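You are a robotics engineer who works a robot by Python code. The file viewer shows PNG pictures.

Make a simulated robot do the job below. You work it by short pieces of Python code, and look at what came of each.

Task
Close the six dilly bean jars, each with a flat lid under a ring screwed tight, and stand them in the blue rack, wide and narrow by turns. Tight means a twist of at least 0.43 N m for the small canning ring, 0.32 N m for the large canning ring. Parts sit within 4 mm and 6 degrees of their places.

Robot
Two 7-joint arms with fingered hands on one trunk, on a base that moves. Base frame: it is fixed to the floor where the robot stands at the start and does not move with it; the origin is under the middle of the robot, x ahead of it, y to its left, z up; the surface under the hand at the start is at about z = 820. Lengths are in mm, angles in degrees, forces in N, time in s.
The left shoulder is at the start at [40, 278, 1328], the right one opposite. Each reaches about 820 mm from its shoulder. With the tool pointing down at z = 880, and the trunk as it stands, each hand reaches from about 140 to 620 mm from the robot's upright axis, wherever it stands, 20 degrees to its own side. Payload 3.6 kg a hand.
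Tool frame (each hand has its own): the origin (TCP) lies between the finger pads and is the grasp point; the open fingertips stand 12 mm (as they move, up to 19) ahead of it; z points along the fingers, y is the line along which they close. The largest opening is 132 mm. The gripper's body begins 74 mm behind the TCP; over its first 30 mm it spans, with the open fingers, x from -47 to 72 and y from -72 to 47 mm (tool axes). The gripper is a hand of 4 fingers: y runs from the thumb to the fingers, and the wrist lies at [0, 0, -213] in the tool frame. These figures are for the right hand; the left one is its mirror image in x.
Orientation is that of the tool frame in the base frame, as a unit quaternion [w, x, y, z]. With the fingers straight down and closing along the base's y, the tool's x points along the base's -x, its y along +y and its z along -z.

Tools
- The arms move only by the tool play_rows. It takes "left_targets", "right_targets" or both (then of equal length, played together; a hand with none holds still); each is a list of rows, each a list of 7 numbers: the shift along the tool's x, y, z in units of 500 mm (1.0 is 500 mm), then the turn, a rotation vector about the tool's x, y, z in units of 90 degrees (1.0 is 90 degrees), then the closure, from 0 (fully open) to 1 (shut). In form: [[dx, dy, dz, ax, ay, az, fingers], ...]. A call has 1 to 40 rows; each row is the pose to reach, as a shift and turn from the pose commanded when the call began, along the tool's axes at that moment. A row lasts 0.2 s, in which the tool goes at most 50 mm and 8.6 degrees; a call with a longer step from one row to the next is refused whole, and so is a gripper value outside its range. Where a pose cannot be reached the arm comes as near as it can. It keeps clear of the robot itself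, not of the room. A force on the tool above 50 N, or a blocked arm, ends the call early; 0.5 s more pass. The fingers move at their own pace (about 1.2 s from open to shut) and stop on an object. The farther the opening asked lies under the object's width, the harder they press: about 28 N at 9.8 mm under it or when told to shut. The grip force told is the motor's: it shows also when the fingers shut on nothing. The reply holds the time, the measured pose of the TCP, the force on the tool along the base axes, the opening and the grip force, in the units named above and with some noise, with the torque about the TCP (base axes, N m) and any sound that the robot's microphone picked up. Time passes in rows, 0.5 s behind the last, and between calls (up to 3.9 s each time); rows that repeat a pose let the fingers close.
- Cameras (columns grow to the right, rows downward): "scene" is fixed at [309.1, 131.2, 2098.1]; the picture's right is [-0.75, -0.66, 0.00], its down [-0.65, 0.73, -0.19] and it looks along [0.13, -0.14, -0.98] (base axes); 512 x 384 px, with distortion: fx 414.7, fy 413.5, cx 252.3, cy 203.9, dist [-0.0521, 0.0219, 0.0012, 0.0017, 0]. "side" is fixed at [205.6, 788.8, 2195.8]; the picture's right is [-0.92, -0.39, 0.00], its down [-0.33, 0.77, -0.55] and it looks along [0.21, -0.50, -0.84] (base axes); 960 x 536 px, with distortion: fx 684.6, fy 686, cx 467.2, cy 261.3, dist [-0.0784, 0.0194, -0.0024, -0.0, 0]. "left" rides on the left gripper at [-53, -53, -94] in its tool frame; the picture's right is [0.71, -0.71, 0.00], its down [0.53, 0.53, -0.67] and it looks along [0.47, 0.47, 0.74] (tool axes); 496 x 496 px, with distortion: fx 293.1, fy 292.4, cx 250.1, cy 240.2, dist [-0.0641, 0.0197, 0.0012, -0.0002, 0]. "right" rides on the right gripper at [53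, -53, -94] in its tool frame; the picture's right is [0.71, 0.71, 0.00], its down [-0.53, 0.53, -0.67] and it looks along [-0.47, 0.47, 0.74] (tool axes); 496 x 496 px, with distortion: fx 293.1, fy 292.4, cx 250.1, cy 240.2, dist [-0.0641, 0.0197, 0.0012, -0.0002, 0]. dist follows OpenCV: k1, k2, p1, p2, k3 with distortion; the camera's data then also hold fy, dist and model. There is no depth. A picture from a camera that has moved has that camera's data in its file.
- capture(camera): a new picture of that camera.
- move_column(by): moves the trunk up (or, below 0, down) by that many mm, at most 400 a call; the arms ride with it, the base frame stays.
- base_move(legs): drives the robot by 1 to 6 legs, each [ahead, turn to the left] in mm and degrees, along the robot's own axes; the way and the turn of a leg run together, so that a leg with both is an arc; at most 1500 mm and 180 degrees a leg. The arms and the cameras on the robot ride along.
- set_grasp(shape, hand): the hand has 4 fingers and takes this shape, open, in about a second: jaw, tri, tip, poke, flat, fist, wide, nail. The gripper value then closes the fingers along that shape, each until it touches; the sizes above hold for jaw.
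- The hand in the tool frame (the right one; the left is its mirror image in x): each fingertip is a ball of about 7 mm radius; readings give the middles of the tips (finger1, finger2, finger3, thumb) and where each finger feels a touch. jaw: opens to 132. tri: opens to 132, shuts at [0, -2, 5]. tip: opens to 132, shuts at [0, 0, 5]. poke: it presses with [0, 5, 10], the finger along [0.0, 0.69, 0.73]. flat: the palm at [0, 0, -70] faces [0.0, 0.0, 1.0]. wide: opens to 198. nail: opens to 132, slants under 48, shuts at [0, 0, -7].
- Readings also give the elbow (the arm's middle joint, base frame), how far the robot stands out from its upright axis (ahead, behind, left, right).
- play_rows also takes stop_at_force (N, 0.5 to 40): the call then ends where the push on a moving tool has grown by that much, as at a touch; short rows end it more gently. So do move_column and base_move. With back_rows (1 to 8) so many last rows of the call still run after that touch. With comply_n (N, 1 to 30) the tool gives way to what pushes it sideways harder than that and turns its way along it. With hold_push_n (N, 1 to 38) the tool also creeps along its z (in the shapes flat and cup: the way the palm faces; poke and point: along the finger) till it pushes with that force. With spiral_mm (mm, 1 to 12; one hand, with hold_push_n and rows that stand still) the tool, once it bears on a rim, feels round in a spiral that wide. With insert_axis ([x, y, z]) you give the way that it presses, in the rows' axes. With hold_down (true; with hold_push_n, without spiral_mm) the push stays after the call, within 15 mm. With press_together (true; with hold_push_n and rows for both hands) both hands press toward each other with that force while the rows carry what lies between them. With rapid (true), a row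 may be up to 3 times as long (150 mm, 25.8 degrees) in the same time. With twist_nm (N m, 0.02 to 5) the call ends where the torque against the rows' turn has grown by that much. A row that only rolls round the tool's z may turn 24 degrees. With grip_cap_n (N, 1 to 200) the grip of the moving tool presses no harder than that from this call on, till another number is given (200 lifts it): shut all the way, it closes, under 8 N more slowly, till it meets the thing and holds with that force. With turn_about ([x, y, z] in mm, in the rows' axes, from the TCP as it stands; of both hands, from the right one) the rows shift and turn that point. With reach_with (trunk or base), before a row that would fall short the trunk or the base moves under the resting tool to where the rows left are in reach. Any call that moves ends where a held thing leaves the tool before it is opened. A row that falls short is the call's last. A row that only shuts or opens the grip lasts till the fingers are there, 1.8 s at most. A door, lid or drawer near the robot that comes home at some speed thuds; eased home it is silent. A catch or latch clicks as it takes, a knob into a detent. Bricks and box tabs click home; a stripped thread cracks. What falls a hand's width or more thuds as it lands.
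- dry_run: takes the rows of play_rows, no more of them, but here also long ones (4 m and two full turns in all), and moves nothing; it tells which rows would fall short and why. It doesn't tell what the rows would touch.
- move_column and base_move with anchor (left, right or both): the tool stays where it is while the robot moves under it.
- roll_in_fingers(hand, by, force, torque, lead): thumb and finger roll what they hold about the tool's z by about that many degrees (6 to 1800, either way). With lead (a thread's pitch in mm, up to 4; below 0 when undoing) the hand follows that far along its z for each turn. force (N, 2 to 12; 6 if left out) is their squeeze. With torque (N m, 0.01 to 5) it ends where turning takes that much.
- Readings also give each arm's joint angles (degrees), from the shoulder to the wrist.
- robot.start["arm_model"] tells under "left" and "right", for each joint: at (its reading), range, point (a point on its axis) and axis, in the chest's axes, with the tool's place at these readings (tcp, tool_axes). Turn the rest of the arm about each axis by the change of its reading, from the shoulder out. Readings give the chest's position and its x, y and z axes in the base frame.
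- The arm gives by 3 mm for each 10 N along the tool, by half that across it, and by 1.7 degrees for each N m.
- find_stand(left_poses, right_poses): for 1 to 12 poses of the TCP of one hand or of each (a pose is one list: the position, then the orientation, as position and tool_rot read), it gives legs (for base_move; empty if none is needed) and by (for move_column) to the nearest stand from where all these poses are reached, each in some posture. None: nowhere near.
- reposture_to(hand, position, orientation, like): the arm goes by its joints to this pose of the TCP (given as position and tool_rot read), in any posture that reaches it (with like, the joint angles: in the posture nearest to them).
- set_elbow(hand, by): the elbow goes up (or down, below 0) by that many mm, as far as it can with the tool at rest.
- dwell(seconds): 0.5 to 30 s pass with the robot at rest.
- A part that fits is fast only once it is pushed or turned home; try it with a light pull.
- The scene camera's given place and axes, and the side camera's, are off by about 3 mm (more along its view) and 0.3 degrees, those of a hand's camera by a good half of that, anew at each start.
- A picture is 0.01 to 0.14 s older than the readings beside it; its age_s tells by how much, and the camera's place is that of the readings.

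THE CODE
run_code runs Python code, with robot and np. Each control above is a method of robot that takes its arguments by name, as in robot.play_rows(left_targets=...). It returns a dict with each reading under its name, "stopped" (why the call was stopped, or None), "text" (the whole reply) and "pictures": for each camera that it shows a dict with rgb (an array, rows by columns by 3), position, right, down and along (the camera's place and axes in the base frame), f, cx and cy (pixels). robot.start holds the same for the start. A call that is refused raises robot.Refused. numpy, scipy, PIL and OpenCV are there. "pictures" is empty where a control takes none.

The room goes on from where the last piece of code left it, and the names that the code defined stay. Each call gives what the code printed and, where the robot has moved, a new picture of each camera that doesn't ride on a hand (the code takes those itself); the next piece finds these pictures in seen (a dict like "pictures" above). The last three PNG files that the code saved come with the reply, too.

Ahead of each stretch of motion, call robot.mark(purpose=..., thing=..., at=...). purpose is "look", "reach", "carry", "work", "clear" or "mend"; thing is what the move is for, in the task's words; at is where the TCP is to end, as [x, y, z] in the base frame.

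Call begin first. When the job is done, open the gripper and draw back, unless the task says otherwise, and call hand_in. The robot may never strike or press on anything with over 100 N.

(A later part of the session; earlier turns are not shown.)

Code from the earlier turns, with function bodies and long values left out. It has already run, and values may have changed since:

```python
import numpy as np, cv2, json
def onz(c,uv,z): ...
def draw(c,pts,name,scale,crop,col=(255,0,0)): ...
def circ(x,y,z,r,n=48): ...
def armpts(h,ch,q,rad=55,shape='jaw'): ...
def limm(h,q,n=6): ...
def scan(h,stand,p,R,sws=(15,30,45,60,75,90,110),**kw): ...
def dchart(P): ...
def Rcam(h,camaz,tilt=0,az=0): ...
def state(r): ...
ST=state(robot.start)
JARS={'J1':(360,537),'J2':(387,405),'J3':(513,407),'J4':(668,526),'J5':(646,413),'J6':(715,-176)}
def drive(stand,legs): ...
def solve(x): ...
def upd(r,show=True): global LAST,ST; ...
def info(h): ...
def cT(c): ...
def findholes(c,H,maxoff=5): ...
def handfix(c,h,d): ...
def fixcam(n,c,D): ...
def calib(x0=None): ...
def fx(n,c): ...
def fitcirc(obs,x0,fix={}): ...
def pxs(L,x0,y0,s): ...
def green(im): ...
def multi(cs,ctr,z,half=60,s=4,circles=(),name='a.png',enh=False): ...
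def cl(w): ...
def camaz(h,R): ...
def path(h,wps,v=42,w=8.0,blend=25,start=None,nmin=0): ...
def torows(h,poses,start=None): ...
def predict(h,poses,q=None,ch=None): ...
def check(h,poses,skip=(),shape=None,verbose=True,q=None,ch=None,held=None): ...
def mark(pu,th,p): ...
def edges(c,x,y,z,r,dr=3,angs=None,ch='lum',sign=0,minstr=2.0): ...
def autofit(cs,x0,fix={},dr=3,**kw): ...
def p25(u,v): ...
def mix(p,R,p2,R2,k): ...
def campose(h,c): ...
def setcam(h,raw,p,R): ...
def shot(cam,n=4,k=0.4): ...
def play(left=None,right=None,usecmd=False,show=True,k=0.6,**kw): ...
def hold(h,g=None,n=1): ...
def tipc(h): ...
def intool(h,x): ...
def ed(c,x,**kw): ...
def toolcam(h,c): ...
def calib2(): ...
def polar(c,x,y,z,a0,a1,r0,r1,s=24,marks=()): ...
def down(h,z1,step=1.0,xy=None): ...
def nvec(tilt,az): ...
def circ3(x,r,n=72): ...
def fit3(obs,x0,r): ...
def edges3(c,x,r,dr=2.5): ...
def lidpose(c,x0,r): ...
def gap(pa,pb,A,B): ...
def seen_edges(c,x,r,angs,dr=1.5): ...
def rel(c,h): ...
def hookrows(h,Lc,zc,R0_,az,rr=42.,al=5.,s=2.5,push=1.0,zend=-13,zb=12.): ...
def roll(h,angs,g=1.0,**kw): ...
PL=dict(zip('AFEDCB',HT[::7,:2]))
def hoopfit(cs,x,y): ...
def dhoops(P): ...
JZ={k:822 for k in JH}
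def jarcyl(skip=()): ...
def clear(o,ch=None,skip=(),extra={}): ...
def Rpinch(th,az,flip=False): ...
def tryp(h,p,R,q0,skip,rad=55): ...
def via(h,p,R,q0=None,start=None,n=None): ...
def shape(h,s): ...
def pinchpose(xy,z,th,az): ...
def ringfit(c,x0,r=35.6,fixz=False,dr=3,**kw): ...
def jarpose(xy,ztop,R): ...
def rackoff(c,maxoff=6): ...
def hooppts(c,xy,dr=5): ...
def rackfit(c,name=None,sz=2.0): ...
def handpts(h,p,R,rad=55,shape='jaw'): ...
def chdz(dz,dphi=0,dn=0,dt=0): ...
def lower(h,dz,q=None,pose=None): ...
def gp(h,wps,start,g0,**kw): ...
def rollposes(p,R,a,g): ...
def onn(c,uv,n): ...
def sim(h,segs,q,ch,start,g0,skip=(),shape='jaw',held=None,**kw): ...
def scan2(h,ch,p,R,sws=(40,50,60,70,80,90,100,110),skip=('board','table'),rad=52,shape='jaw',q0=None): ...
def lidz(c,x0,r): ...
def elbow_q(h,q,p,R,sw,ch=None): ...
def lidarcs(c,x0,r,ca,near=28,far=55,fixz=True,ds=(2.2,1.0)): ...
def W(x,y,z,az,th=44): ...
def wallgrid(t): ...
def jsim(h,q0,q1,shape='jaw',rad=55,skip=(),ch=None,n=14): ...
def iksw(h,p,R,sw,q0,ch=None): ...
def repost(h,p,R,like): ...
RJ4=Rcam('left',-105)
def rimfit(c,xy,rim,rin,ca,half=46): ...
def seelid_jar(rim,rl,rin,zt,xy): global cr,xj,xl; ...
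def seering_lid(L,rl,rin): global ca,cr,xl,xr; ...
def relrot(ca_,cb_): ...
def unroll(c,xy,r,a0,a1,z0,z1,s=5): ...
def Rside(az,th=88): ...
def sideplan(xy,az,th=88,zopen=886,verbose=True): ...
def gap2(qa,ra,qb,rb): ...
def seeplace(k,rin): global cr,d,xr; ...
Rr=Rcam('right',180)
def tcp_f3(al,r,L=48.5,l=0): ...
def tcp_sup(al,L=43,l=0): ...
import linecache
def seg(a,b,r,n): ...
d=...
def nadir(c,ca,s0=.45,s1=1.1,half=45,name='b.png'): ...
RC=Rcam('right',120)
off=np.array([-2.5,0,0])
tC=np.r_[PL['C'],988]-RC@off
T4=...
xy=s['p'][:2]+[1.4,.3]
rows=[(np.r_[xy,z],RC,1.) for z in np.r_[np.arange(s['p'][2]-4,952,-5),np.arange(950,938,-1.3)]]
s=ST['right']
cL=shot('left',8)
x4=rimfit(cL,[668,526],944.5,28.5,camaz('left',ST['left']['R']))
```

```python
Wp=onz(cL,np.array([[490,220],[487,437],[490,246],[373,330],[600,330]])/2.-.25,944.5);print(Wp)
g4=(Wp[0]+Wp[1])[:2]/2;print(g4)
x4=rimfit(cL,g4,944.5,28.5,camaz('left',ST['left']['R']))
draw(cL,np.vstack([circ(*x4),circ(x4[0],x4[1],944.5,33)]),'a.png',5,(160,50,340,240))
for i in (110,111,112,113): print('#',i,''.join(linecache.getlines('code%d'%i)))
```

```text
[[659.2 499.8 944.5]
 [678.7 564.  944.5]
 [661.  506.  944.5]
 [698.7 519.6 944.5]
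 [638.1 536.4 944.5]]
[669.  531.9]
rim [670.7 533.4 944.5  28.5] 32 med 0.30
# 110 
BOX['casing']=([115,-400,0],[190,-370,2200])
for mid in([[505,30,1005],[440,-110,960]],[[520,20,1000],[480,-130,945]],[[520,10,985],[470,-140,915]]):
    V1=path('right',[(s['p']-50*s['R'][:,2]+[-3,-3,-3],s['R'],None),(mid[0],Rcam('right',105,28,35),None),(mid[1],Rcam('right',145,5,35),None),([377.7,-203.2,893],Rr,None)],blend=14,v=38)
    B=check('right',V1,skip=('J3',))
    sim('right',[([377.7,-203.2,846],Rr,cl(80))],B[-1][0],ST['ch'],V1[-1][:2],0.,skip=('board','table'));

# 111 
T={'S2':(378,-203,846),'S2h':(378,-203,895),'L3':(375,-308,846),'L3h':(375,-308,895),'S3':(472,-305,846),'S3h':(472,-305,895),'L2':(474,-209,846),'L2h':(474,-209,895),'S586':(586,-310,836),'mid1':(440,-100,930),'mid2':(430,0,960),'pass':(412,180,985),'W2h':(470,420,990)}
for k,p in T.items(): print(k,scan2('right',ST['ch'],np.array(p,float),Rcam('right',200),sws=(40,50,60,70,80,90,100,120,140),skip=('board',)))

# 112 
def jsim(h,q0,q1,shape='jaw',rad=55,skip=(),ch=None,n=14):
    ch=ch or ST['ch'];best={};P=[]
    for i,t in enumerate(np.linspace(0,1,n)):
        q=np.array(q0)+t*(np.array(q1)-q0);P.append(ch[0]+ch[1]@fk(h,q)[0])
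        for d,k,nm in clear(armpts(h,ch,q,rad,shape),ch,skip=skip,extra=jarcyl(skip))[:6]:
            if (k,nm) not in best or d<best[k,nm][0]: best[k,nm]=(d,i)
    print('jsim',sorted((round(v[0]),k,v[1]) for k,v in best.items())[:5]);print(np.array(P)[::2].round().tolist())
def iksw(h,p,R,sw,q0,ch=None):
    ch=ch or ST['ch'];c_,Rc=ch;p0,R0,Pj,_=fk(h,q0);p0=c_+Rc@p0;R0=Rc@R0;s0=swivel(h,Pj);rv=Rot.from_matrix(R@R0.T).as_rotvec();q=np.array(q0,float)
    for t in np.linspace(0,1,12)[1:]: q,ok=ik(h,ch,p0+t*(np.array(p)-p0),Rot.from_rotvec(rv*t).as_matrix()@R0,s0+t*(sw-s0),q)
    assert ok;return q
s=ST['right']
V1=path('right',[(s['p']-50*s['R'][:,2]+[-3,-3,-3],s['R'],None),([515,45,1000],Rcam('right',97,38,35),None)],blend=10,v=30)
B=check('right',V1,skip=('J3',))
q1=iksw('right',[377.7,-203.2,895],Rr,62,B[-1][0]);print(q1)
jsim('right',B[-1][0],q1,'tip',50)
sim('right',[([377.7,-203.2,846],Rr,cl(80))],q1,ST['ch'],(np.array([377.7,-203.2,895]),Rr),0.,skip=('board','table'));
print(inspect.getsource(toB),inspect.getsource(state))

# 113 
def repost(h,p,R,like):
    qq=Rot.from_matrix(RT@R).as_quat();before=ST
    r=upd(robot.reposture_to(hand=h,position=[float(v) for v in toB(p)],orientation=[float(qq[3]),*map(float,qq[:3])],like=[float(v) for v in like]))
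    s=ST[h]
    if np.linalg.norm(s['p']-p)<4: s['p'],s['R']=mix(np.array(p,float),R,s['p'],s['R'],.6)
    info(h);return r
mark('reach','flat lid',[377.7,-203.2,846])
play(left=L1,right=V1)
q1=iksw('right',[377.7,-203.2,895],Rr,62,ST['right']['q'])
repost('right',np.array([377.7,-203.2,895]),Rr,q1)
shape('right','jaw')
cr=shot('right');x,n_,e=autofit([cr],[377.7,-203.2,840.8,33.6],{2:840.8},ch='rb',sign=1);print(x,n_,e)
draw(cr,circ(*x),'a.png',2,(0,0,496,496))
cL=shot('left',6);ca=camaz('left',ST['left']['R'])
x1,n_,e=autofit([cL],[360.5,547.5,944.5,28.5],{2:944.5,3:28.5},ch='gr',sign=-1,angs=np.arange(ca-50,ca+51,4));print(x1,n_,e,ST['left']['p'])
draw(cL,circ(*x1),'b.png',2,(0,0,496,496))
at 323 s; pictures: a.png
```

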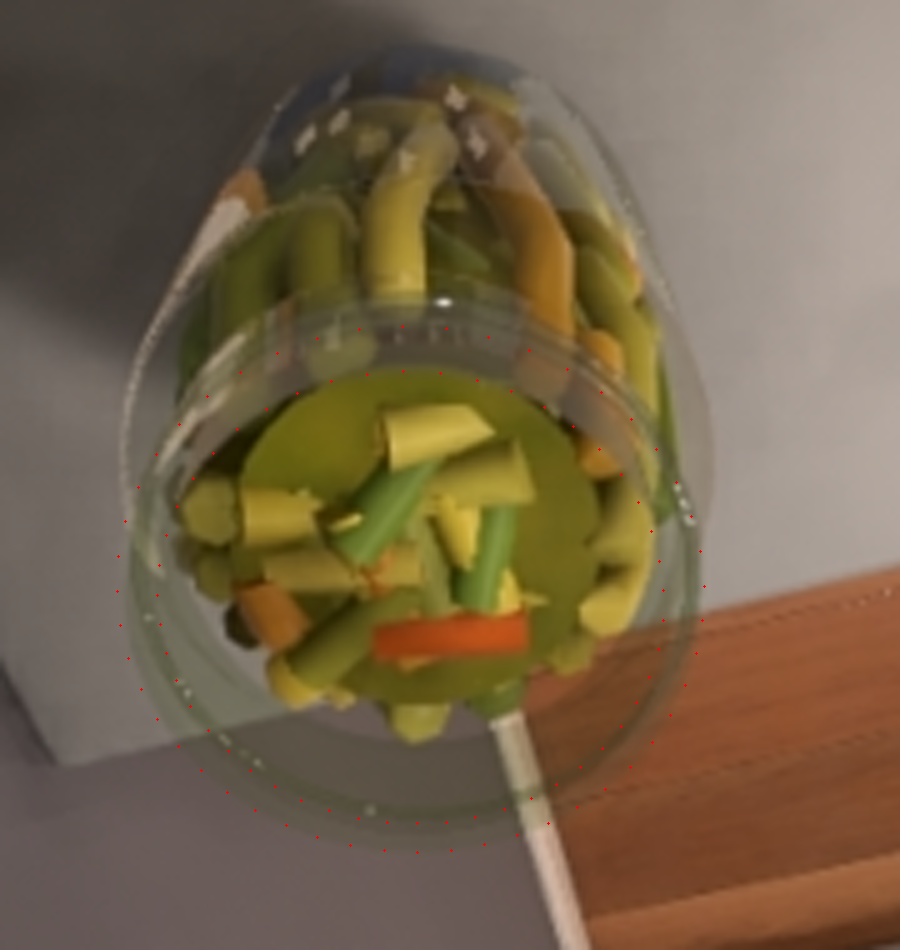

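```python
JARS['J4']=(670.7,533.4)
T={'S3':(470,-304,846),'S3h':(470,-304,895),'L3':(375,-308,846),'L3h':(375,-308,895),'pass':(402,180,985),'W2h':(470,420,990),'W2':(470,420,944),'Dh':(*PL['D'],998),'D':(*PL['D'],951),'Eh':(*PL['E'],990),'E':(*PL['E'],944),'back':(721,170.5,835),'backin':(721,-130,843)}
for dz in(0,-60,-120):
    print('dz',dz)
    for k,p_ in T.items(): print(' ',k,scan2('right',chdz(dz),np.array(p_,float),Rcam('right',200),sws=(30,40,50,60,70,80,90,100,120),skip=('board','J4')))
```

```text
dz 0
  S3 30:41(wri-wallR) 40:43(wri-wallR) 50:45(wri-wallR) 60:45(elb-casin) 70:29(elb-casin) 80:18(elb-casin) 90:14(elb-casin) 100:16(upp-casin) 120:17(elb-casin)
  S3h 30:41(wri-wallR)L6=0 40:44(wri-wallR)L6=4 50:46(wri-wallR) 60:34(elb-casin) 70:20(elb-casin) 80:11(elb-casin) 90:8(elb-casin) 100:9(upp-casin) 120:10(elb-casin)
  L3 30:35(wri-wallR)L6=2 40:37(wri-wallR) 50:39(wri-wallR) 60:41(wri-wallR) 70:27(for-casin) 80:13(for-casin) 90:3(for-casin) 100:-5(for-casin) 120:-2(for-casin)
  L3h 30:36(wri-wallR)L6=-4 40:38(wri-wallR)L6=0 50:40(wri-wallR) 60:32(for-casin) 70:18(for-casin) 80:7(for-casin) 90:-2(for-casin) 100:-8(for-casin) 120:-0(for-casin)
  pass 30:80(for-J6)L6=-24 40:88(for-J6)L6=-16 50:103(elb-J6)L6=-8 60:84(elb-shelf)L6=0 70:77(for-shelf) 80:75(upp-shelf) 90:79(elb-shelf) 100:102(elb-shelf) 120:105(wri-head)
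  W2h 30:79(elb-knob)L6=-2 40:78(upp-knob)L6=0 50:70(for-shelf)L6=5 60:62(for-shelf) 70:61(for-shelf) 80:67(for-shelf) 90:79(for-shelf) 100:83(wri-shelf) 120:82(wri-shelf)
  W2 30:69(for-knob)L6=2 40:63(for-knob) 50:66(for-knob) 60:65(for-shelf) 70:57(for-shelf) 80:55(for-shelf) 90:61(for-shelf) 100:65(wri-shelf) 120:66(wri-shelf)
  Dh 30:93(for-J6)L6=-26 40:109(for-J6)L6=-18 50:107(for-shelf)L6=-10 60:95(for-shelf)L6=-1 70:88(for-shelf) 80:91(for-shelf) 90:103(for-shelf) 100:122(for-chart) 120:126(wri-shelf)
  D 30:88(elb-table)L6=-19 40:102(for-J6)L6=-12 50:114(wri-shelf)L6=-4 60:111(for-shelf)L6=3 70:97(for-shelf) 80:87(for-shelf) 90:86(for-shelf) 100:96(for-shelf) 120:112(wri-shelf)
  Eh 30:66(upp-J6)L6=-21 40:67(elb-J6)L6=-14 50:75(elb-J6)L6=-6 60:64(elb-shelf)L6=1 70:61(upp-shelf) 80:61(upp-shelf) 90:64(elb-shelf) 100:87(elb-chart) 120:107(wri-head)
  E 30:64(for-J6)L6=-15 40:66(for-J6)L6=-8 50:78(for-J6)L6=-1 60:77(elb-shelf) 70:59(elb-shelf) 80:58(for-shelf) 90:59(elb-shelf) 100:73(elb-shelf) 120:107(for-chart)
  back 30:x 40:x 50:x 60:x 70:x 80:x 90:x 100:x 120:x
  backin 30:4(for-shelf) 40:6(for-shelf) 50:8(for-shelf) 60:9(for-shelf) 70:11(for-shelf) 80:12(for-shelf) 90:13(for-shelf) 100:12(for-shelf) 120:6(for-shelf)
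dz -60
  S3 30:42(wri-wallR)L6=-2 40:44(wri-wallR)L6=2 50:46(wri-wallR) 60:32(elb-casin) 70:19(elb-casin) 80:10(elb-casin) 90:6(elb-casin) 100:8(upp-casin) 120:9(elb-casin)
  S3h 30:42(wri-wallR)L6=-8 40:45(wri-wallR)L6=-3 50:38(elb-casin)L6=2 60:22(elb-casin) 70:12(elb-casin) 80:6(elb-casin) 90:4(elb-casin) 100:5(upp-casin) 120:8(elb-casin)
  L3 30:36(wri-wallR)L6=-6 40:38(wri-wallR)L6=-1 50:41(wri-wallR)L6=5 60:30(for-casin) 70:16(for-casin) 80:5(for-casin) 90:-3(for-casin) 100:-8(for-casin) 120:-1(for-casin)
  L3h 30:37(wri-wallR)L6=-13 40:40(wri-wallR)L6=-7 50:34(for-casin)L6=0 60:20(for-casin) 70:8(for-casin) 80:-0(for-casin) 90:-6(for-casin) 100:-9(for-casin) 120:0(for-casin)L1=-13
  pass 30:37(for-J6)L6=-31 40:42(elb-J6)L6=-22 50:58(elb-J6)L6=-13 60:65(elb-shelf)L6=-4 70:59(elb-shelf)L6=5 80:59(upp-shelf) 90:61(elb-shelf) 100:88(elb-shelf) 120:105(wri-head)
  W2h 30:48(elb-knob)L6=-9 40:49(upp-knob)L6=-5 50:49(elb-knob)L6=0 60:52(elb-knob)L6=5 70:50(for-shelf) 80:54(for-shelf) 90:65(elb-shelf) 100:80(elb-shelf) 120:82(wri-shelf)
  W2 30:40(elb-knob)L6=-4 40:38(for-knob)L6=0 50:39(for-knob)L6=4 60:40(elb-knob) 70:49(for-shelf) 80:45(for-shelf) 90:49(for-shelf) 100:60(for-shelf) 120:66(wri-shelf)
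  Dh 30:54(for-J6)L6=-33 40:71(elb-J6)L6=-24 50:85(for-shelf)L6=-14 60:77(for-shelf)L6=-5 70:74(for-shelf)L6=4 80:80(for-shelf) 90:95(for-shelf) 100:118(for-shelf) 120:126(wri-shelf)
  D 30:53(elb-table)L6=-28 40:67(for-J6)L6=-20 50:88(for-J6)L6=-11 60:94(for-shelf)L6=-2 70:83(for-shelf) 80:77(for-shelf) 90:79(for-shelf) 100:92(for-shelf) 120:113(wri-shelf)
  Eh 30:22(upp-J6)L6=-28 40:22(elb-J6)L6=-20 50:34(elb-J6)L6=-12 60:50(elb-shelf)L6=-3 70:45(elb-shelf)L6=5 80:45(upp-shelf) 90:46(elb-shelf) 100:76(elb-chart) 120:108(wri-head)
  E 30:31(for-J6)L6=-23 40:29(for-J6)L6=-16 50:39(elb-J6)L6=-8 60:58(elb-J6)L6=0 70:48(elb-shelf) 80:46(upp-shelf) 90:46(elb-shelf) 100:56(elb-shelf) 120:107(wri-head)
  back 30:14(wri-wallB) 40:11(for-shelf) 50:3(for-shelf) 60:-6(for-shelf) 70:-15(for-shelf) 80:-25(for-shelf) 90:-35(for-shelf) 100:-43(for-shelf) 120:-48(for-shelf)
  backin 30:22(wri-wallB) 40:23(wri-wallB) 50:22(wri-wallB) 60:21(wri-wallB) 70:20(wri-wallB) 80:19(wri-wallB) 90:19(wri-wallB) 100:19(wri-wallB) 120:20(wri-wallB)
dz -120
  S3 30:39(elb-table)L6=-10 40:45(wri-wallR)L6=-4 50:36(elb-casin)L6=1 60:20(elb-casin) 70:10(elb-casin) 80:5(elb-casin) 90:4(elb-casin) 100:5(upp-casin) 120:9(elb-casin)
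  S3h 30:44(wri-wallR)L6=-16 40:47(wri-wallR)L6=-10 50:27(elb-casin)L6=-3 60:13(elb-casin)L6=3 70:5(elb-casin) 80:3(elb-casin) 90:4(upp-casin) 100:4(elb-casin) 120:17(elb-casin)L1=-43
  L3 30:37(wri-wallR)L6=-15 40:40(wri-wallR)L6=-9 50:31(for-casin)L6=-2 60:18(for-casin)L6=5 70:7(for-casin) 80:-1(for-casin) 90:-6(for-casin) 100:-8(for-casin) 120:1(for-casin)L1=-18
  L3h 30:39(wri-wallR)L6=-21 40:39(for-casin)L6=-14 50:22(for-casin)L6=-7 60:9(for-casin)L6=1 70:0(for-casin) 80:-5(for-casin) 90:-8(for-casin) 100:-7(for-casin)L1=1 120:5(for-casin)L1=-36
  pass 30:-3(upp-J6)L6=-35 40:-2(elb-J6)L6=-26 50:23(elb-J6)L6=-17 60:55(elb-shelf)L6=-7 70:51(elb-shelf)L6=1 80:50(upp-shelf) 90:52(elb-shelf) 100:79(elb-shelf) 120:115(wri-head)
  W2h 30:26(elb-knob)L6=-14 40:29(upp-knob)L6=-10 50:31(upp-knob)L6=-5 60:27(elb-knob)L6=0 70:45(for-shelf) 80:48(for-shelf) 90:57(for-shelf) 100:68(elb-shelf) 120:82(wri-shelf)
  W2 30:21(elb-knob)L6=-10 40:20(elb-knob)L6=-6 50:18(upp-knob)L6=-1 60:19(elb-knob)L6=4 70:25(elb-knob) 80:41(for-shelf) 90:42(for-shelf) 100:52(for-shelf) 120:66(wri-shelf)
  Dh 30:8(elb-J6)L6=-36 40:33(elb-J6)L6=-27 50:67(for-shelf)L6=-17 60:63(for-shelf)L6=-8 70:64(for-shelf)L6=1 80:73(for-shelf) 90:91(for-shelf) 100:116(for-shelf) 120:127(wri-shelf)
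  D 30:20(for-J6)L6=-34 40:39(for-J6)L6=-25 50:64(for-J6)L6=-15 60:81(for-shelf)L6=-6 70:71(for-shelf)L6=3 80:70(for-shelf) 90:76(for-shelf) 100:91(for-shelf) 120:115(wri-shelf)
  Eh 30:-13(upp-J6)L6=-34 40:-10(elb-J6)L6=-25 50:5(elb-J6)L6=-16 60:44(elb-shelf)L6=-7 70:37(elb-shelf)L6=1 80:37(upp-shelf) 90:37(elb-shelf) 100:65(elb-shelf) 120:119(wri-head)
  E 30:0(for-J6)L6=-30 40:-4(for-J6)L6=-22 50:2(elb-J6)L6=-13 60:26(elb-J6)L6=-4 70:41(elb-shelf)L6=4 80:40(upp-shelf) 90:40(elb-shelf) 100:45(elb-shelf) 120:109(wri-head)
  back 30:2(elb-J6) 40:8(elb-J6) 50:12(wri-wallB) 60:12(wri-wallB) 70:8(for-shelf) 80:-5(for-shelf) 90:-18(for-shelf) 100:-31(for-shelf) 120:-51(for-shelf)
  backin 30:23(wri-wallB) 40:22(wri-wallB) 50:20(wri-wallB) 60:19(wri-wallB) 70:19(wri-wallB) 80:18(wri-wallB) 90:18(wri-wallB) 100:18(wri-wallB) 120:19(wri-wallB)
at 323 s; pictures: none, as the robot has not moved
```

```python
s=ST['right'];p=s['p']+[0,0,-1.0]
V0=[(p,RC,1.),(p,RC,cl(90)),(p+[0,-1,.5],RC,cl(101))]
V1=gp('right',[(p+[0,-1,36],RC,None),([492,10,984],Rcam('right',135),None),([484,-50,975],Rcam('right',148),cl(90))],V0[-1][:2],cl(101),blend=10,v=34)
B=check('right',V0+V1,skip=('J6',));check('right',V1[1:],q=B[3][0]);print(np.array([a for a,b,c in V1]).round())
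S3=np.array([470.1,-304.1])
V2,B2=sim('right',[([478,-150,945],Rcam('right',165),None),([*S3,890],Rr,cl(86))],B[-1][0],ST['ch'],V1[-1][:2],cl(90))
q1=iksw('right',np.r_[S3,890],Rr,56,B[-1][0]);print(q1);jsim('right',B[-1][0],q1)
sim('right',[([*S3,845],Rr,cl(80))],q1,ST['ch'],(np.r_[S3,890],Rr),cl(86),skip=('board','table'));
pL=np.r_[JARS['J4'],941.]
L1=path('left',[(pL+[0,0,28],RJ4,cl(90)),(pL,RJ4,cl(86))],v=13,blend=4);A=check('left',L1,skip=('J4',))
```

```text
right 10 rows; end q [ 34.3  82.3 -41.  125.1  81.9 -85.   44.7] sw 91 lim 17 err 0.000 [(20, ('fing', 'knob'), 3), (23, ('fing', 'J3'), 1), (24, ('wrist', 'shelf'), 0), (28, ('body', 'shelf'), 2), (30, ('cam', 'knob'), 0)]
right 6 rows; end q [ 34.3  82.3 -41.  125.1  81.9 -85.   44.7] sw 91 lim 17 err 0.000 [(18, ('fing', 'J6'), 3), (28, ('fing', 'knob'), 0), (30, ('body', 'shelf'), 0), (32, ('fing', 'J3'), 0), (38, ('body', 'chart'), 0)]
[[506.  80. 958.]
 [504.  70. 980.]
 [498.  41. 982.]
 [493.  12. 983.]
 [488. -17. 980.]
 [485. -39. 977.]
 [484. -50. 975.]]
right 8 rows; end q [  9.2  98.2 -44.   92.5  98.4 -54.4 -38.1] sw 122 lim 20 err 0.000 [(13, ('elbow', 'casing'), 7), (19, ('fore0', 'wallR'), 7), (26, ('upper', 'casing'), 7), (27, ('elbow', 'wallR'), 7), (29, ('fore', 'wallR'), 7)]
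[  -6.2   54.3   20.5   91.6   54.2 -101.2  -49.3]
jsim [(11, ('body', 'shelf'), 4), (28, ('body', 'chart'), 4), (36, ('wrist', 'shelf'), 3), (37, ('fing', 'J6'), 0), (37, ('fing', 'wallR'), 13)]
[[484.0, -50.0, 975.0], [515.0, -64.0, 974.0], [538.0, -88.0, 970.0], [551.0, -123.0, 961.0], [551.0, -168.0, 947.0], [533.0, -221.0, 928.0], [496.0, -277.0, 903.0]]
right 3 rows; end q [ -5.9  51.3  17.1  87.   51.  -95.4 -51.5] sw 56 lim 15 err 0.000 [(39, ('fing', 'wallR'), 0), (40, ('body', 'wallR'), 1), (45, ('elbow', 'casing'), 0), (46, ('wrist', 'wallR'), 2), (51, ('fore', 'wallR'), 0)]
left 7 rows; end q [  79.4   21.5  -75.1   36.5  -92.9   80.6 -128.5] sw 90 lim 30 err 0.000 [(41, ('fing', 'J5'), 6), (50, ('cam', 'shelf'), 0), (54, ('fing', 'wallB'), 3), (64, ('body', 'wallB'), 6), (65, ('wrist', 'wallB'), 3)]
at 323 s; pictures: none, as the robot has not moved
```

```python
for mid,czm in(([450,-50,980],148),([440,-90,972],155),([430,-120,960],160),([450,-130,955],160)):
    V1=gp('right',[(p+[0,-1,38],RC,None),([(492+mid[0])/2,10,986],Rcam('right',135),None),(mid,Rcam('right',czm),cl(90))],V0[-1][:2],cl(101),blend=10,v=34)
    print(mid);B=check('right',V0+V1,skip=('J6',))
    q1=iksw('right',np.r_[S3,890],Rr,56,B[-1][0]);jsim('right',B[-1][0],q1)
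```

```text
[450, -50, 980]
right 10 rows; end q [ 30.6  87.  -39.1 132.4  82.6 -82.7  48.4] sw 94 lim 12 err 0.000 [(20, ('fing', 'knob'), 3), (23, ('fing', 'J3'), 1), (24, ('wrist', 'shelf'), 0), (28, ('body', 'shelf'), 2), (30, ('cam', 'knob'), 0)]
jsim [(25, ('body', 'shelf'), 5), (37, ('fing', 'wallR'), 13), (38, ('elbow', 'casing'), 11), (40, ('body', 'wallR'), 13), (43, ('body', 'chart'), 5)]
[[450.0, -50.0, 980.0], [490.0, -63.0, 980.0], [522.0, -86.0, 977.0], [542.0, -122.0, 970.0], [547.0, -168.0, 956.0], [532.0, -222.0, 935.0], [497.0, -278.0, 906.0]]
[440, -90, 972]
right 11 rows; end q [ 23.2  95.9 -37.8 131.8  84.4 -73.6  34.4] sw 103 lim 12 err 0.000 [(20, ('fing', 'knob'), 3), (23, ('fing', 'J3'), 1), (24, ('wrist', 'shelf'), 0), (28, ('body', 'shelf'), 2), (30, ('cam', 'knob'), 0)]
jsim [(33, ('elbow', 'casing'), 11), (36, ('elbow', 'wallR'), 0), (37, ('fing', 'wallR'), 13), (40, ('body', 'wallR'), 13), (41, ('upper', 'wallR'), 1)]
[[440.0, -90.0, 972.0], [483.0, -100.0, 973.0], [516.0, -119.0, 973.0], [538.0, -149.0, 969.0], [544.0, -189.0, 957.0], [531.0, -236.0, 937.0], [496.0, -283.0, 908.0]]
[430, -120, 960]
right 12 rows; end q [ 17.4 102.1 -38.5 130.7  85.1 -65.4  24.2] sw 112 lim 11 err 0.000 [(20, ('fing', 'knob'), 3), (22, ('elbow', 'casing'), 11), (23, ('fing', 'J3'), 1), (24, ('wrist', 'shelf'), 0), (28, ('body', 'shelf'), 2)]
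jsim [(22, ('elbow', 'casing'), 0), (32, ('elbow', 'wallR'), 1), (34, ('upper', 'casing'), 0), (37, ('fing', 'wallR'), 13), (37, ('upper', 'wallR'), 3)]
[[430.0, -120.0, 960.0], [474.0, -127.0, 961.0], [510.0, -142.0, 963.0], [534.0, -168.0, 962.0], [541.0, -203.0, 954.0], [529.0, -245.0, 936.0], [495.0, -286.0, 908.0]]
[450, -130, 955]
right 12 rows; end q [ 18.9  99.2 -39.  125.6  85.5 -67.3  20.7] sw 109 lim 14 err 0.000 [(20, ('fing', 'knob'), 3), (23, ('fing', 'J3'), 1), (24, ('wrist', 'shelf'), 0), (26, ('elbow', 'casing'), 11), (28, ('body', 'shelf'), 2)]
jsim [(26, ('elbow', 'casing'), 0), (32, ('elbow', 'wallR'), 0), (37, ('fing', 'wallR'), 13), (37, ('upper', 'casing'), 0), (38, ('upper', 'wallR'), 2)]
[[450.0, -130.0, 955.0], [488.0, -136.0, 956.0], [518.0, -149.0, 957.0], [537.0, -173.0, 955.0], [541.0, -206.0, 947.0], [528.0, -246.0, 931.0], [494.0, -286.0, 906.0]]
at 323 s; pictures: none, as the robot has not moved
```

```python
mid=[443,-78,975]
V1=gp('right',[(p+[0,-1,38],RC,None),([468,8,986],Rcam('right',135),None),(mid,Rcam('right',153),cl(90))],V0[-1][:2],cl(101),blend=10,v=34)
B=check('right',V0+V1,skip=('J6',));check('right',V1[1:],q=B[3][0])
q1=iksw('right',np.r_[S3,890],Rr,56,B[-1][0]);jsim('right',B[-1][0],q1)
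mark('clear','dilly bean jar',mid)
play(right=V0+V1,left=hold('left',n=3)+L1)
cL=shot('left',8);x4=rimfit(cL,JARS['J4'],944.5,28.5,camaz('left',ST['left']['R']),half=35);print(intool('left',x4),tipc('left'))
draw(cL,np.vstack([circ(*x4),circ(x4[0],x4[1],944.5,33)]),'a.png',3.5,(110,60,400,330))
cr=shot('right',6);d=rackfit(cr,'b.png')
```

```text
right 11 rows; end q [ 25.5  93.3 -38.  132.1  83.8 -76.5  38.5] sw 101 lim 12 err 0.000 [(20, ('fing', 'knob'), 3), (23, ('fing', 'J3'), 1), (24, ('wrist', 'shelf'), 0), (28, ('body', 'shelf'), 2), (30, ('cam', 'knob'), 0)]
right 7 rows; end q [ 25.5  93.3 -38.  132.1  83.8 -76.5  38.5] sw 101 lim 12 err 0.000 [(21, ('fing', 'J6'), 0), (27, ('fing', 'knob'), 0), (33, ('body', 'shelf'), 0), (36, ('fing', 'J3'), 0), (39, ('elbow', 'wallR'), 6)]
jsim [(35, ('elbow', 'casing'), 11), (37, ('fing', 'wallR'), 13), (38, ('body', 'shelf'), 4), (39, ('elbow', 'wallR'), 0), (40, ('body', 'wallR'), 13)]
[[443.0, -78.0, 975.0], [485.0, -89.0, 976.0], [518.0, -109.0, 975.0], [539.0, -141.0, 970.0], [545.0, -183.0, 958.0], [531.0, -232.0, 937.0], [496.0, -281.0, 907.0]]
t=326.5   {"left joints allow a turn about the tool's z of": [40.0, -300.0], "right joints allow a turn about the tool's z of": [130.0, -210.0]}
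   off [ 0.   1.  -0.3] left p [670.7 534.  940.8] tilt 0.1 q [  79.5   21.8  -75.2   37.2  -92.7   80.7 -128.2] sw 91 w 86.7 g 0.1 F [-0.1 -0.  -0.3] M [ 0.   -0.02  0.04] [(2, 'fing', 'J4'), (42, 'fing', 'J5')]
   off [-1.5 -1.5 -3.5] right p [442.1 -78.9 972.9] tilt 0.1 q [ 24.5  94.1 -37.7 132.4  83.9 -75.5  38.2] sw 101 w 88.9 g 0.1 F [0.5 0.  0.2] M [ 0.01  0.   -0.04] [(40, 'elbow', 'wallR'), (44, 'upper', 'wallR')]
rim [671.  534.1 944.5  28.5] 24 med 0.15
[-0.6  0.5 -3.7] [ 0.3 -0.8 49.5  5.9]
rack seen off by [0. 0. 0.] holes 0 hoops {} med 0.00
at 327 s; pictures: scene, side, a.png, b.png
```

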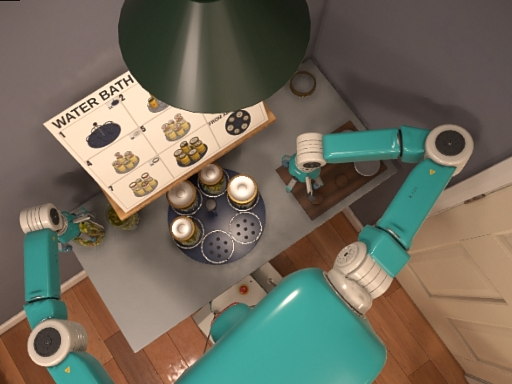

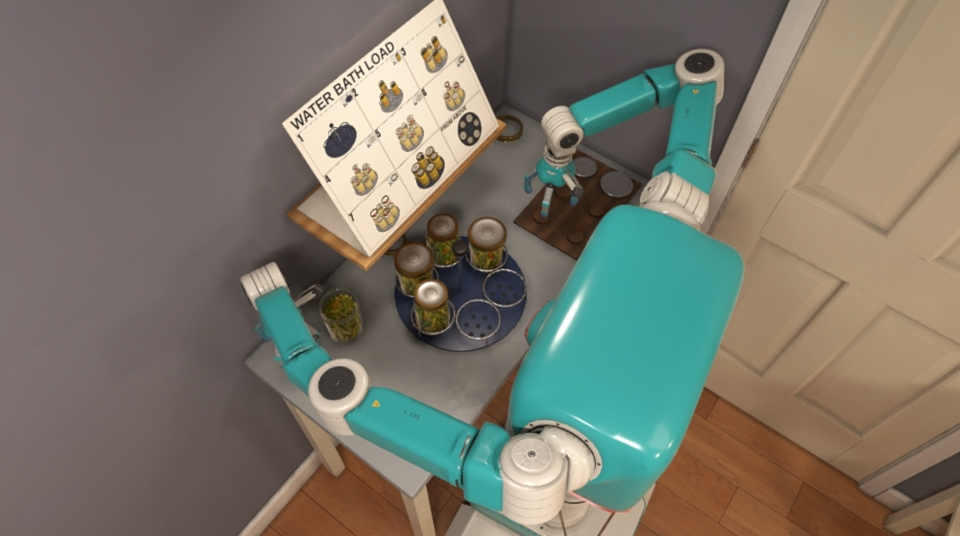

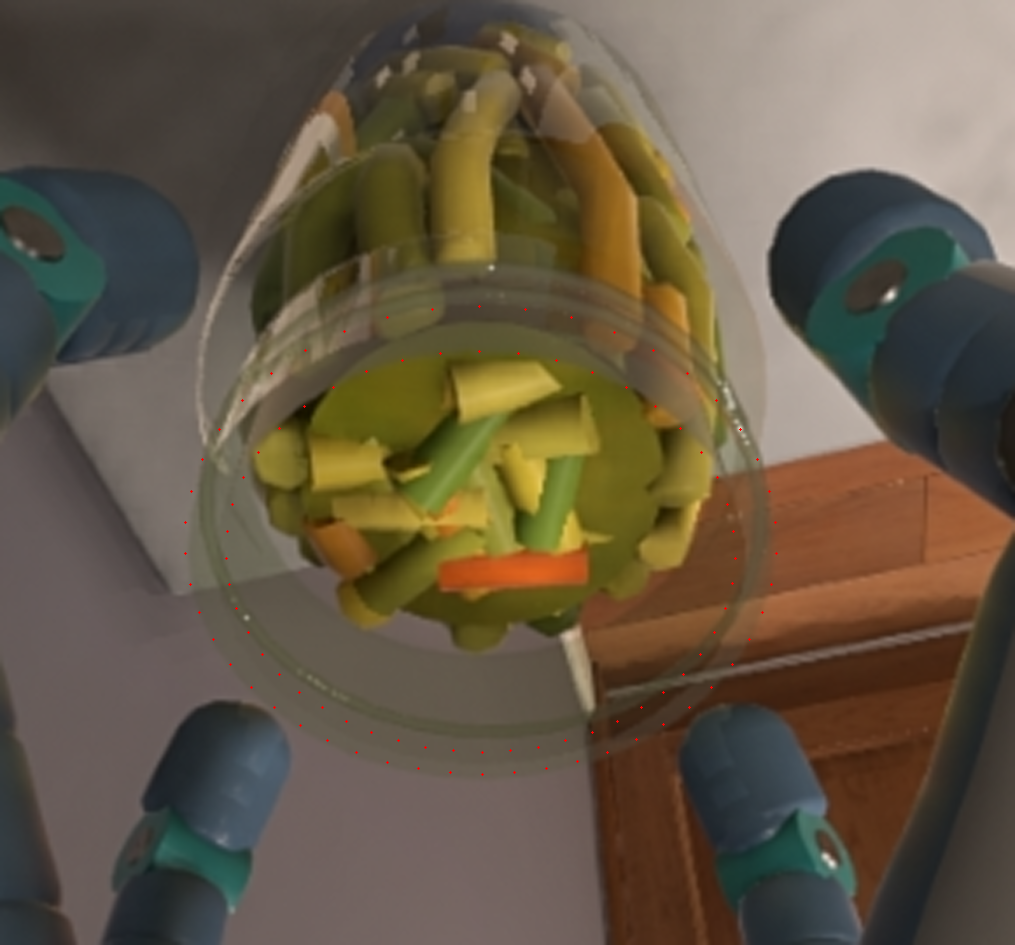

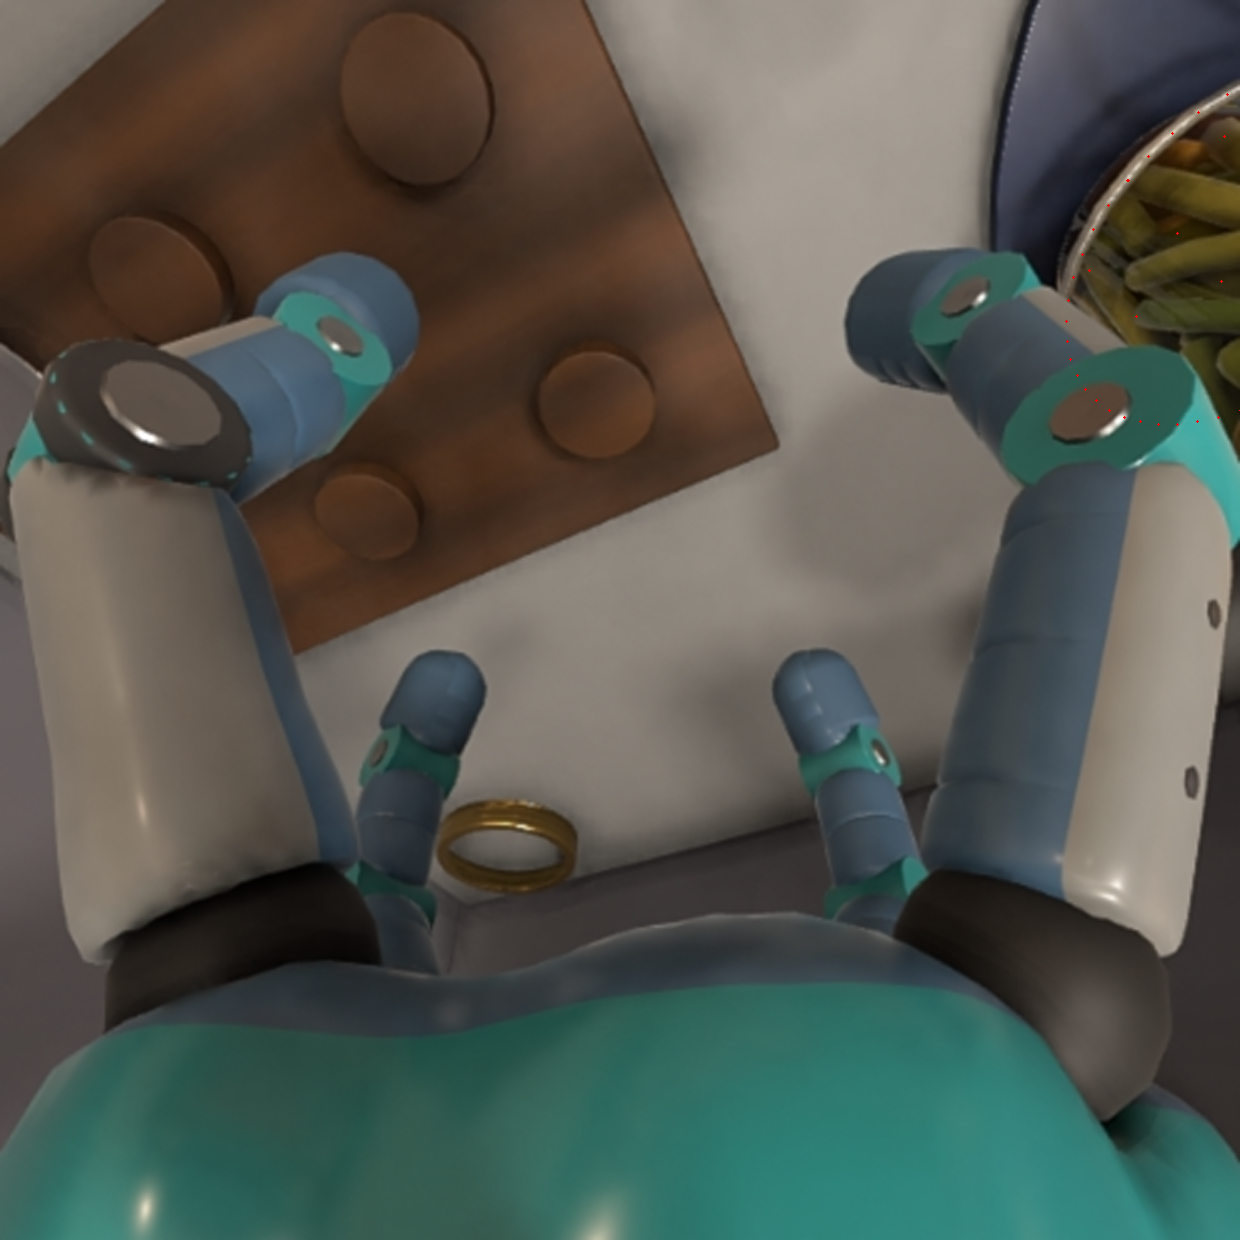

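```python
q1=iksw('right',np.r_[S3,890],Rr,56,ST['right']['q']);jsim('right',ST['right']['q'],q1)
mark('reach','flat lid',[*S3,845])
repost('right',np.r_[S3,890],Rr,q1)
cr=shot('right',6);x,n_,e_=autofit([cr],[*S3,840.8,33.6],{2:840.8},ch='rb',sign=1,dr=4);print(x,n_,e_)
xs=lidz(cr,[*x[:2],840.8],33.6);print(xs)
draw(cr,np.vstack([circ(*x),circ(375,-308,840.8,41.9)]),'a.png',2,(0,0,496,496))
```

```text
jsim [(36, ('elbow', 'casing'), 11), (37, ('fing', 'wallR'), 13), (39, ('body', 'shelf'), 4), (40, ('body', 'wallR'), 13), (40, ('elbow', 'wallR'), 0)]
[[441.0, -78.0, 974.0], [484.0, -89.0, 975.0], [518.0, -110.0, 975.0], [539.0, -142.0, 970.0], [545.0, -184.0, 958.0], [532.0, -232.0, 937.0], [496.0, -282.0, 908.0]]
t=328.9   {}
right p [ 469.7 -304.6  889.8] tilt 0.1 q [  -6.7   55.1   20.2   91.3   55.1 -100.5  -49. ] sw 57 w 89.3 g 0.0 F [-0.1 -0.5 -0.1] M [-0.    0.01  0.  ] [(37, 'fing', 'wallR'), (39, 'body', 'wallR')]
[ 471.7 -305.7  840.8   33.7] [60] 0.2
[ 471.5 -305.7  841.2   33.6]
at 329 s; pictures: scene, side, a.png
```

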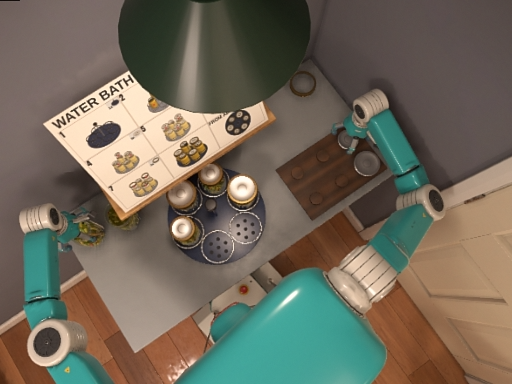

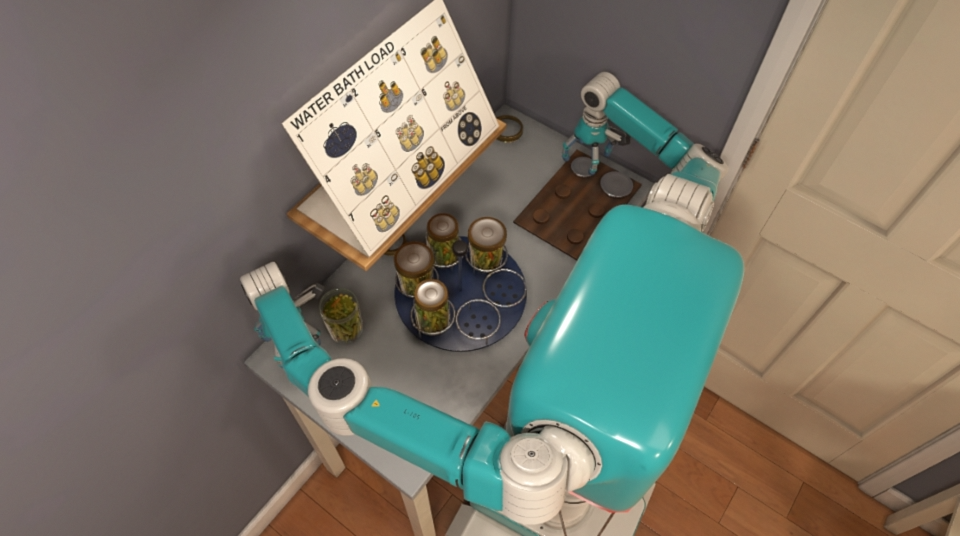

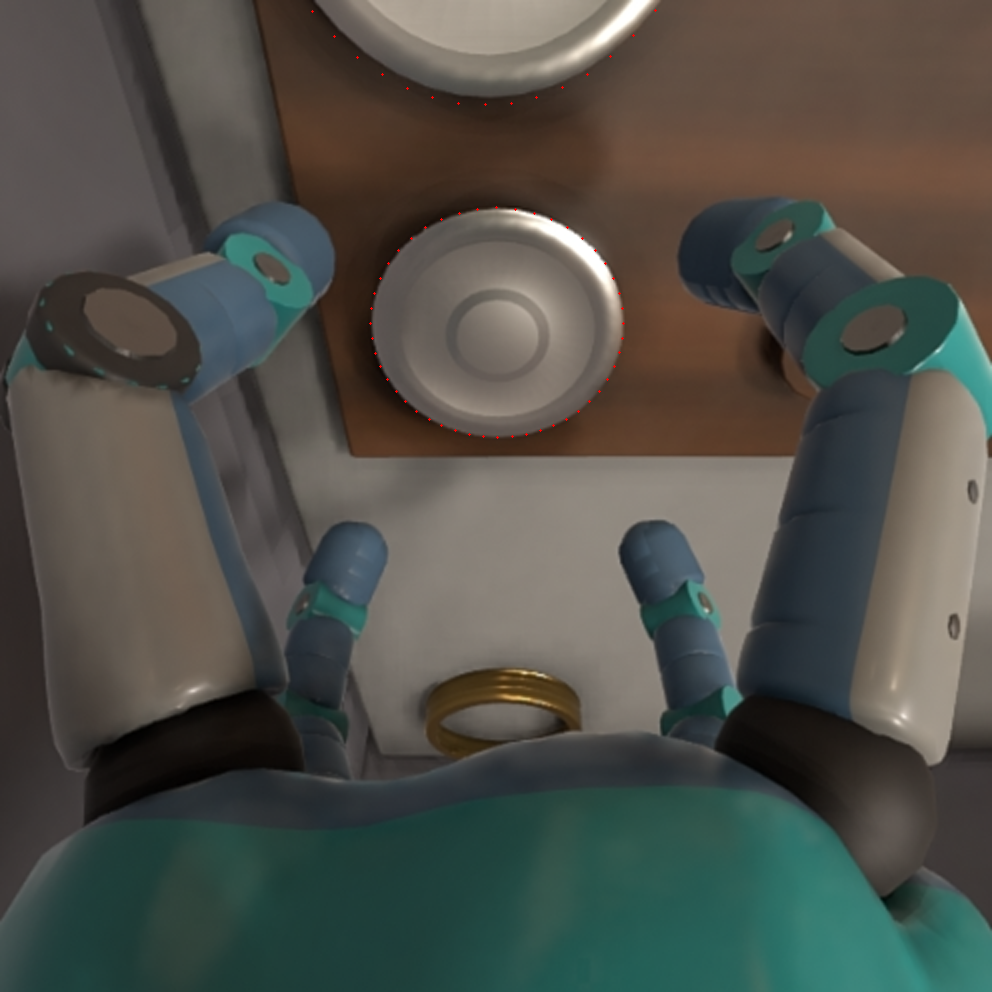

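```python
L3=np.array([372.5,-307.5])
pg=np.array([471.5,-305.7,845.2]);pL=np.array([671.,534.1,941.])
R1=path('right',[(pg+[0,0,22],Rr,cl(85)),(pg,Rr,cl(80))],v=13,blend=4);check('right',R1,skip=('board','table'))
play(right=R1,left=[(pL,RJ4,cl(76)),(pL,RJ4,1.),(pL,RJ4,1.)])
print(LAST.get('left_touch'),tipc('left'))
cr=shot('right',8);x=lidz(cr,[471.5,-305.7,840.8],33.6);print(x,intool('right',x),tipc('right'))
draw(cr,circ(*x),'a.png',4,(130,90,380,310))
```

```text
right 5 rows; end q [ -5.7  52.1  16.4  86.   51.8 -94.6 -51.7] sw 57 lim 15 err 0.000 [(37, ('fing', 'wallR'), 1), (38, ('body', 'wallR'), 4), (43, ('elbow', 'casing'), 0), (44, ('wrist', 'wallR'), 4), (49, ('fore', 'wallR'), 1)]
t=330.3   {'left_touch': [[-33.1, 0.1, 5.7], [0.0, 30.1, 6.1], [30.4, -0.1, 5.5], [-0.6, -32.9, 6.4]], "left joints allow a turn about the tool's z of": [40.0, -300.0], "right joints allow a turn about the tool's z of": [310.0, -130.0]}
   off [-0.5 -0.1  0.6] left p [670.7 534.  941.4] tilt 0.1 q [  79.5   21.6  -75.2   37.   -92.7   80.7 -128.3] sw 91 w 59.3 g 15.0 F [-0.1 -0.7  0.5] M [ 0.01 -0.02  0.  ] [(-11, 'fing', 'J4'), (46, 'fing', 'J5')]
   off [-0.  -1.1  1. ] right p [ 471.5 -306.4  845.8] tilt 0.1 q [ -6.   52.5  16.6  86.4  52.2 -94.7 -51.3] sw 58 w 78.2 g 0.0 F [-0.2  0.1 -0.7] M [0.   0.   0.02] [(9, 'fing', 'board'), (14, 'fing', 'table')]
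[[-33.1, 0.1, 5.7], [0.0, 30.1, 6.1], [30.4, -0.1, 5.5], [-0.6, -32.9, 6.4]] [-1.4 -2.1 36.8  5.7]
[ 470.8 -306.2  840.3   33.6] [0.5 0.3 5.8] [ 0.7 -0.3 45.7  5.1]
at 330 s; pictures: scene, side, a.png
```

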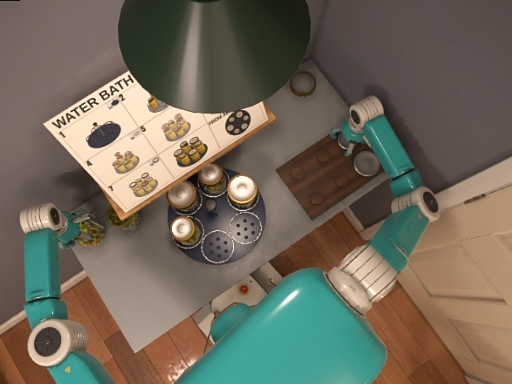

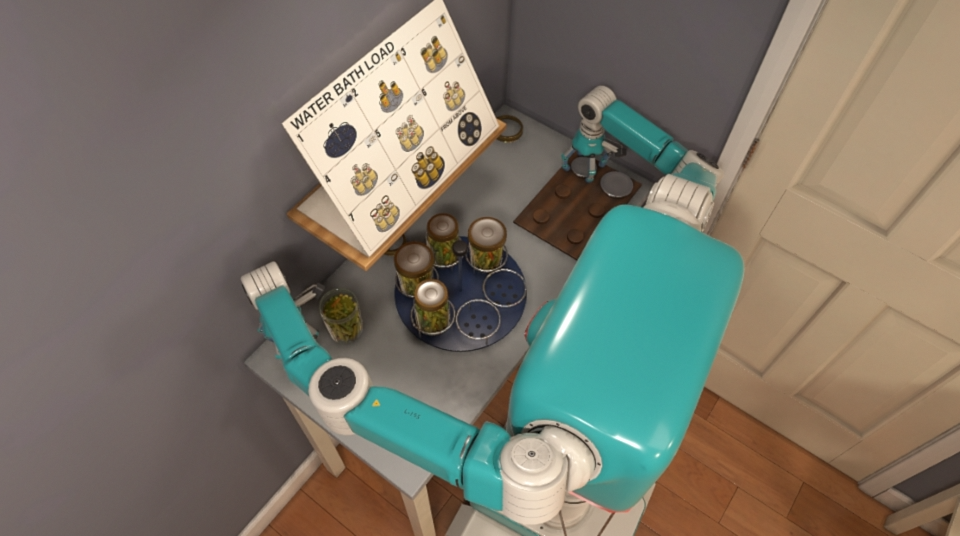

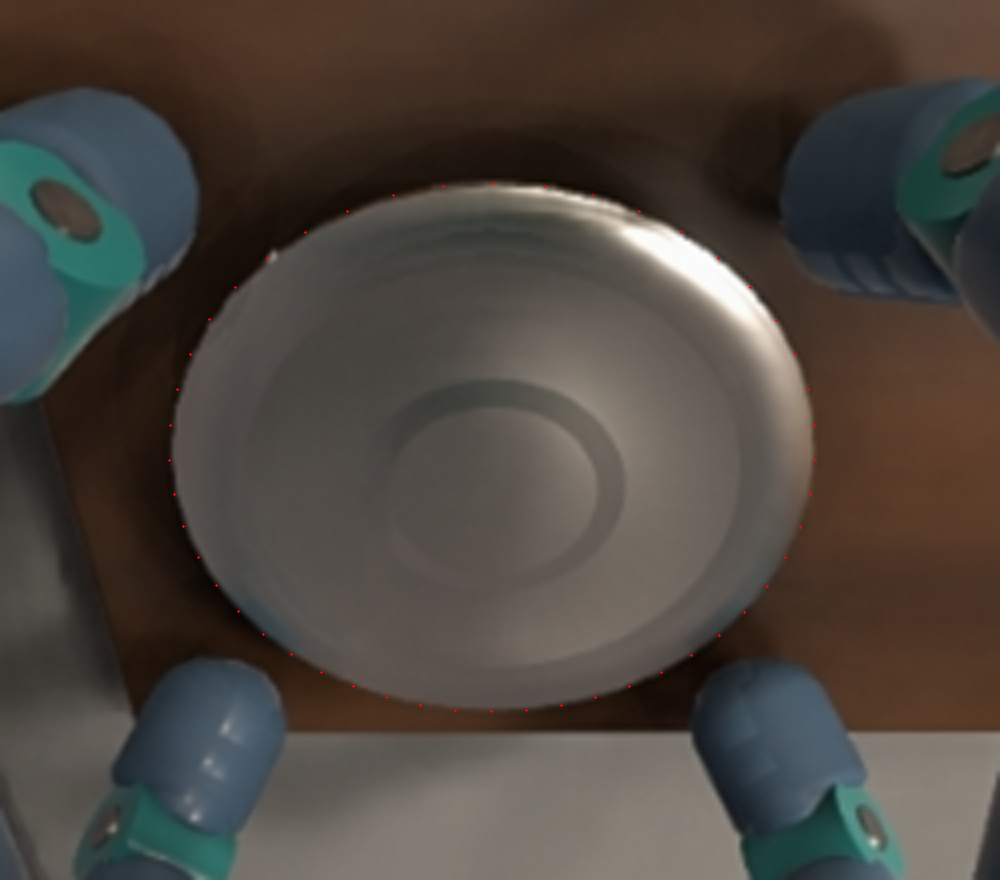

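```python
pg=ST['right']['p']+[-.3,.1,-1.8]
play(right=[(pg,Rr,cl(72)),(pg,Rr,cl(72))])
cr=shot('right',8);x=lidz(cr,[470.8,-306.2,840.5],33.6);print(x,intool('right',x),tipc('right'));info('left')
```

```text
t=331.2   {'left_touch': [[-32.4, 0.2, 4.9], [0.0, 29.7, 5.2], [30.0, -0.1, 5.4], [-0.6, -31.1, 5.0]], "right joints allow a turn about the tool's z of": [310.0, -130.0]}
   off [1.  1.  0.1] right p [ 471.2 -306.1  844.4] tilt 0.1 q [ -6.   52.4  16.4  86.3  52.1 -94.5 -51.3] sw 58 w 71.8 g 0.1 F [ 0.4 -0.2 -0.4] M [-0.04 -0.03  0.04] [(7, 'fing', 'board'), (12, 'fing', 'table')]
[ 470.5 -306.1  840.2   33.6] [ 0.2 -0.4  3.9] [ 0.2 -0.5 42.1  5.4]
left p [670.7 534.1 940.7] tilt 0.1 q [  79.4   21.6  -75.2   37.1  -92.7   80.6 -128.3] sw 91 w 57.4 g 27.7 F [-1.3 -0.5 -0.8] M [ 0.01 -0.02 -0.06] [(-13, 'fing', 'J4'), (46, 'fing', 'J5')]
at 331 s; pictures: scene, side
```

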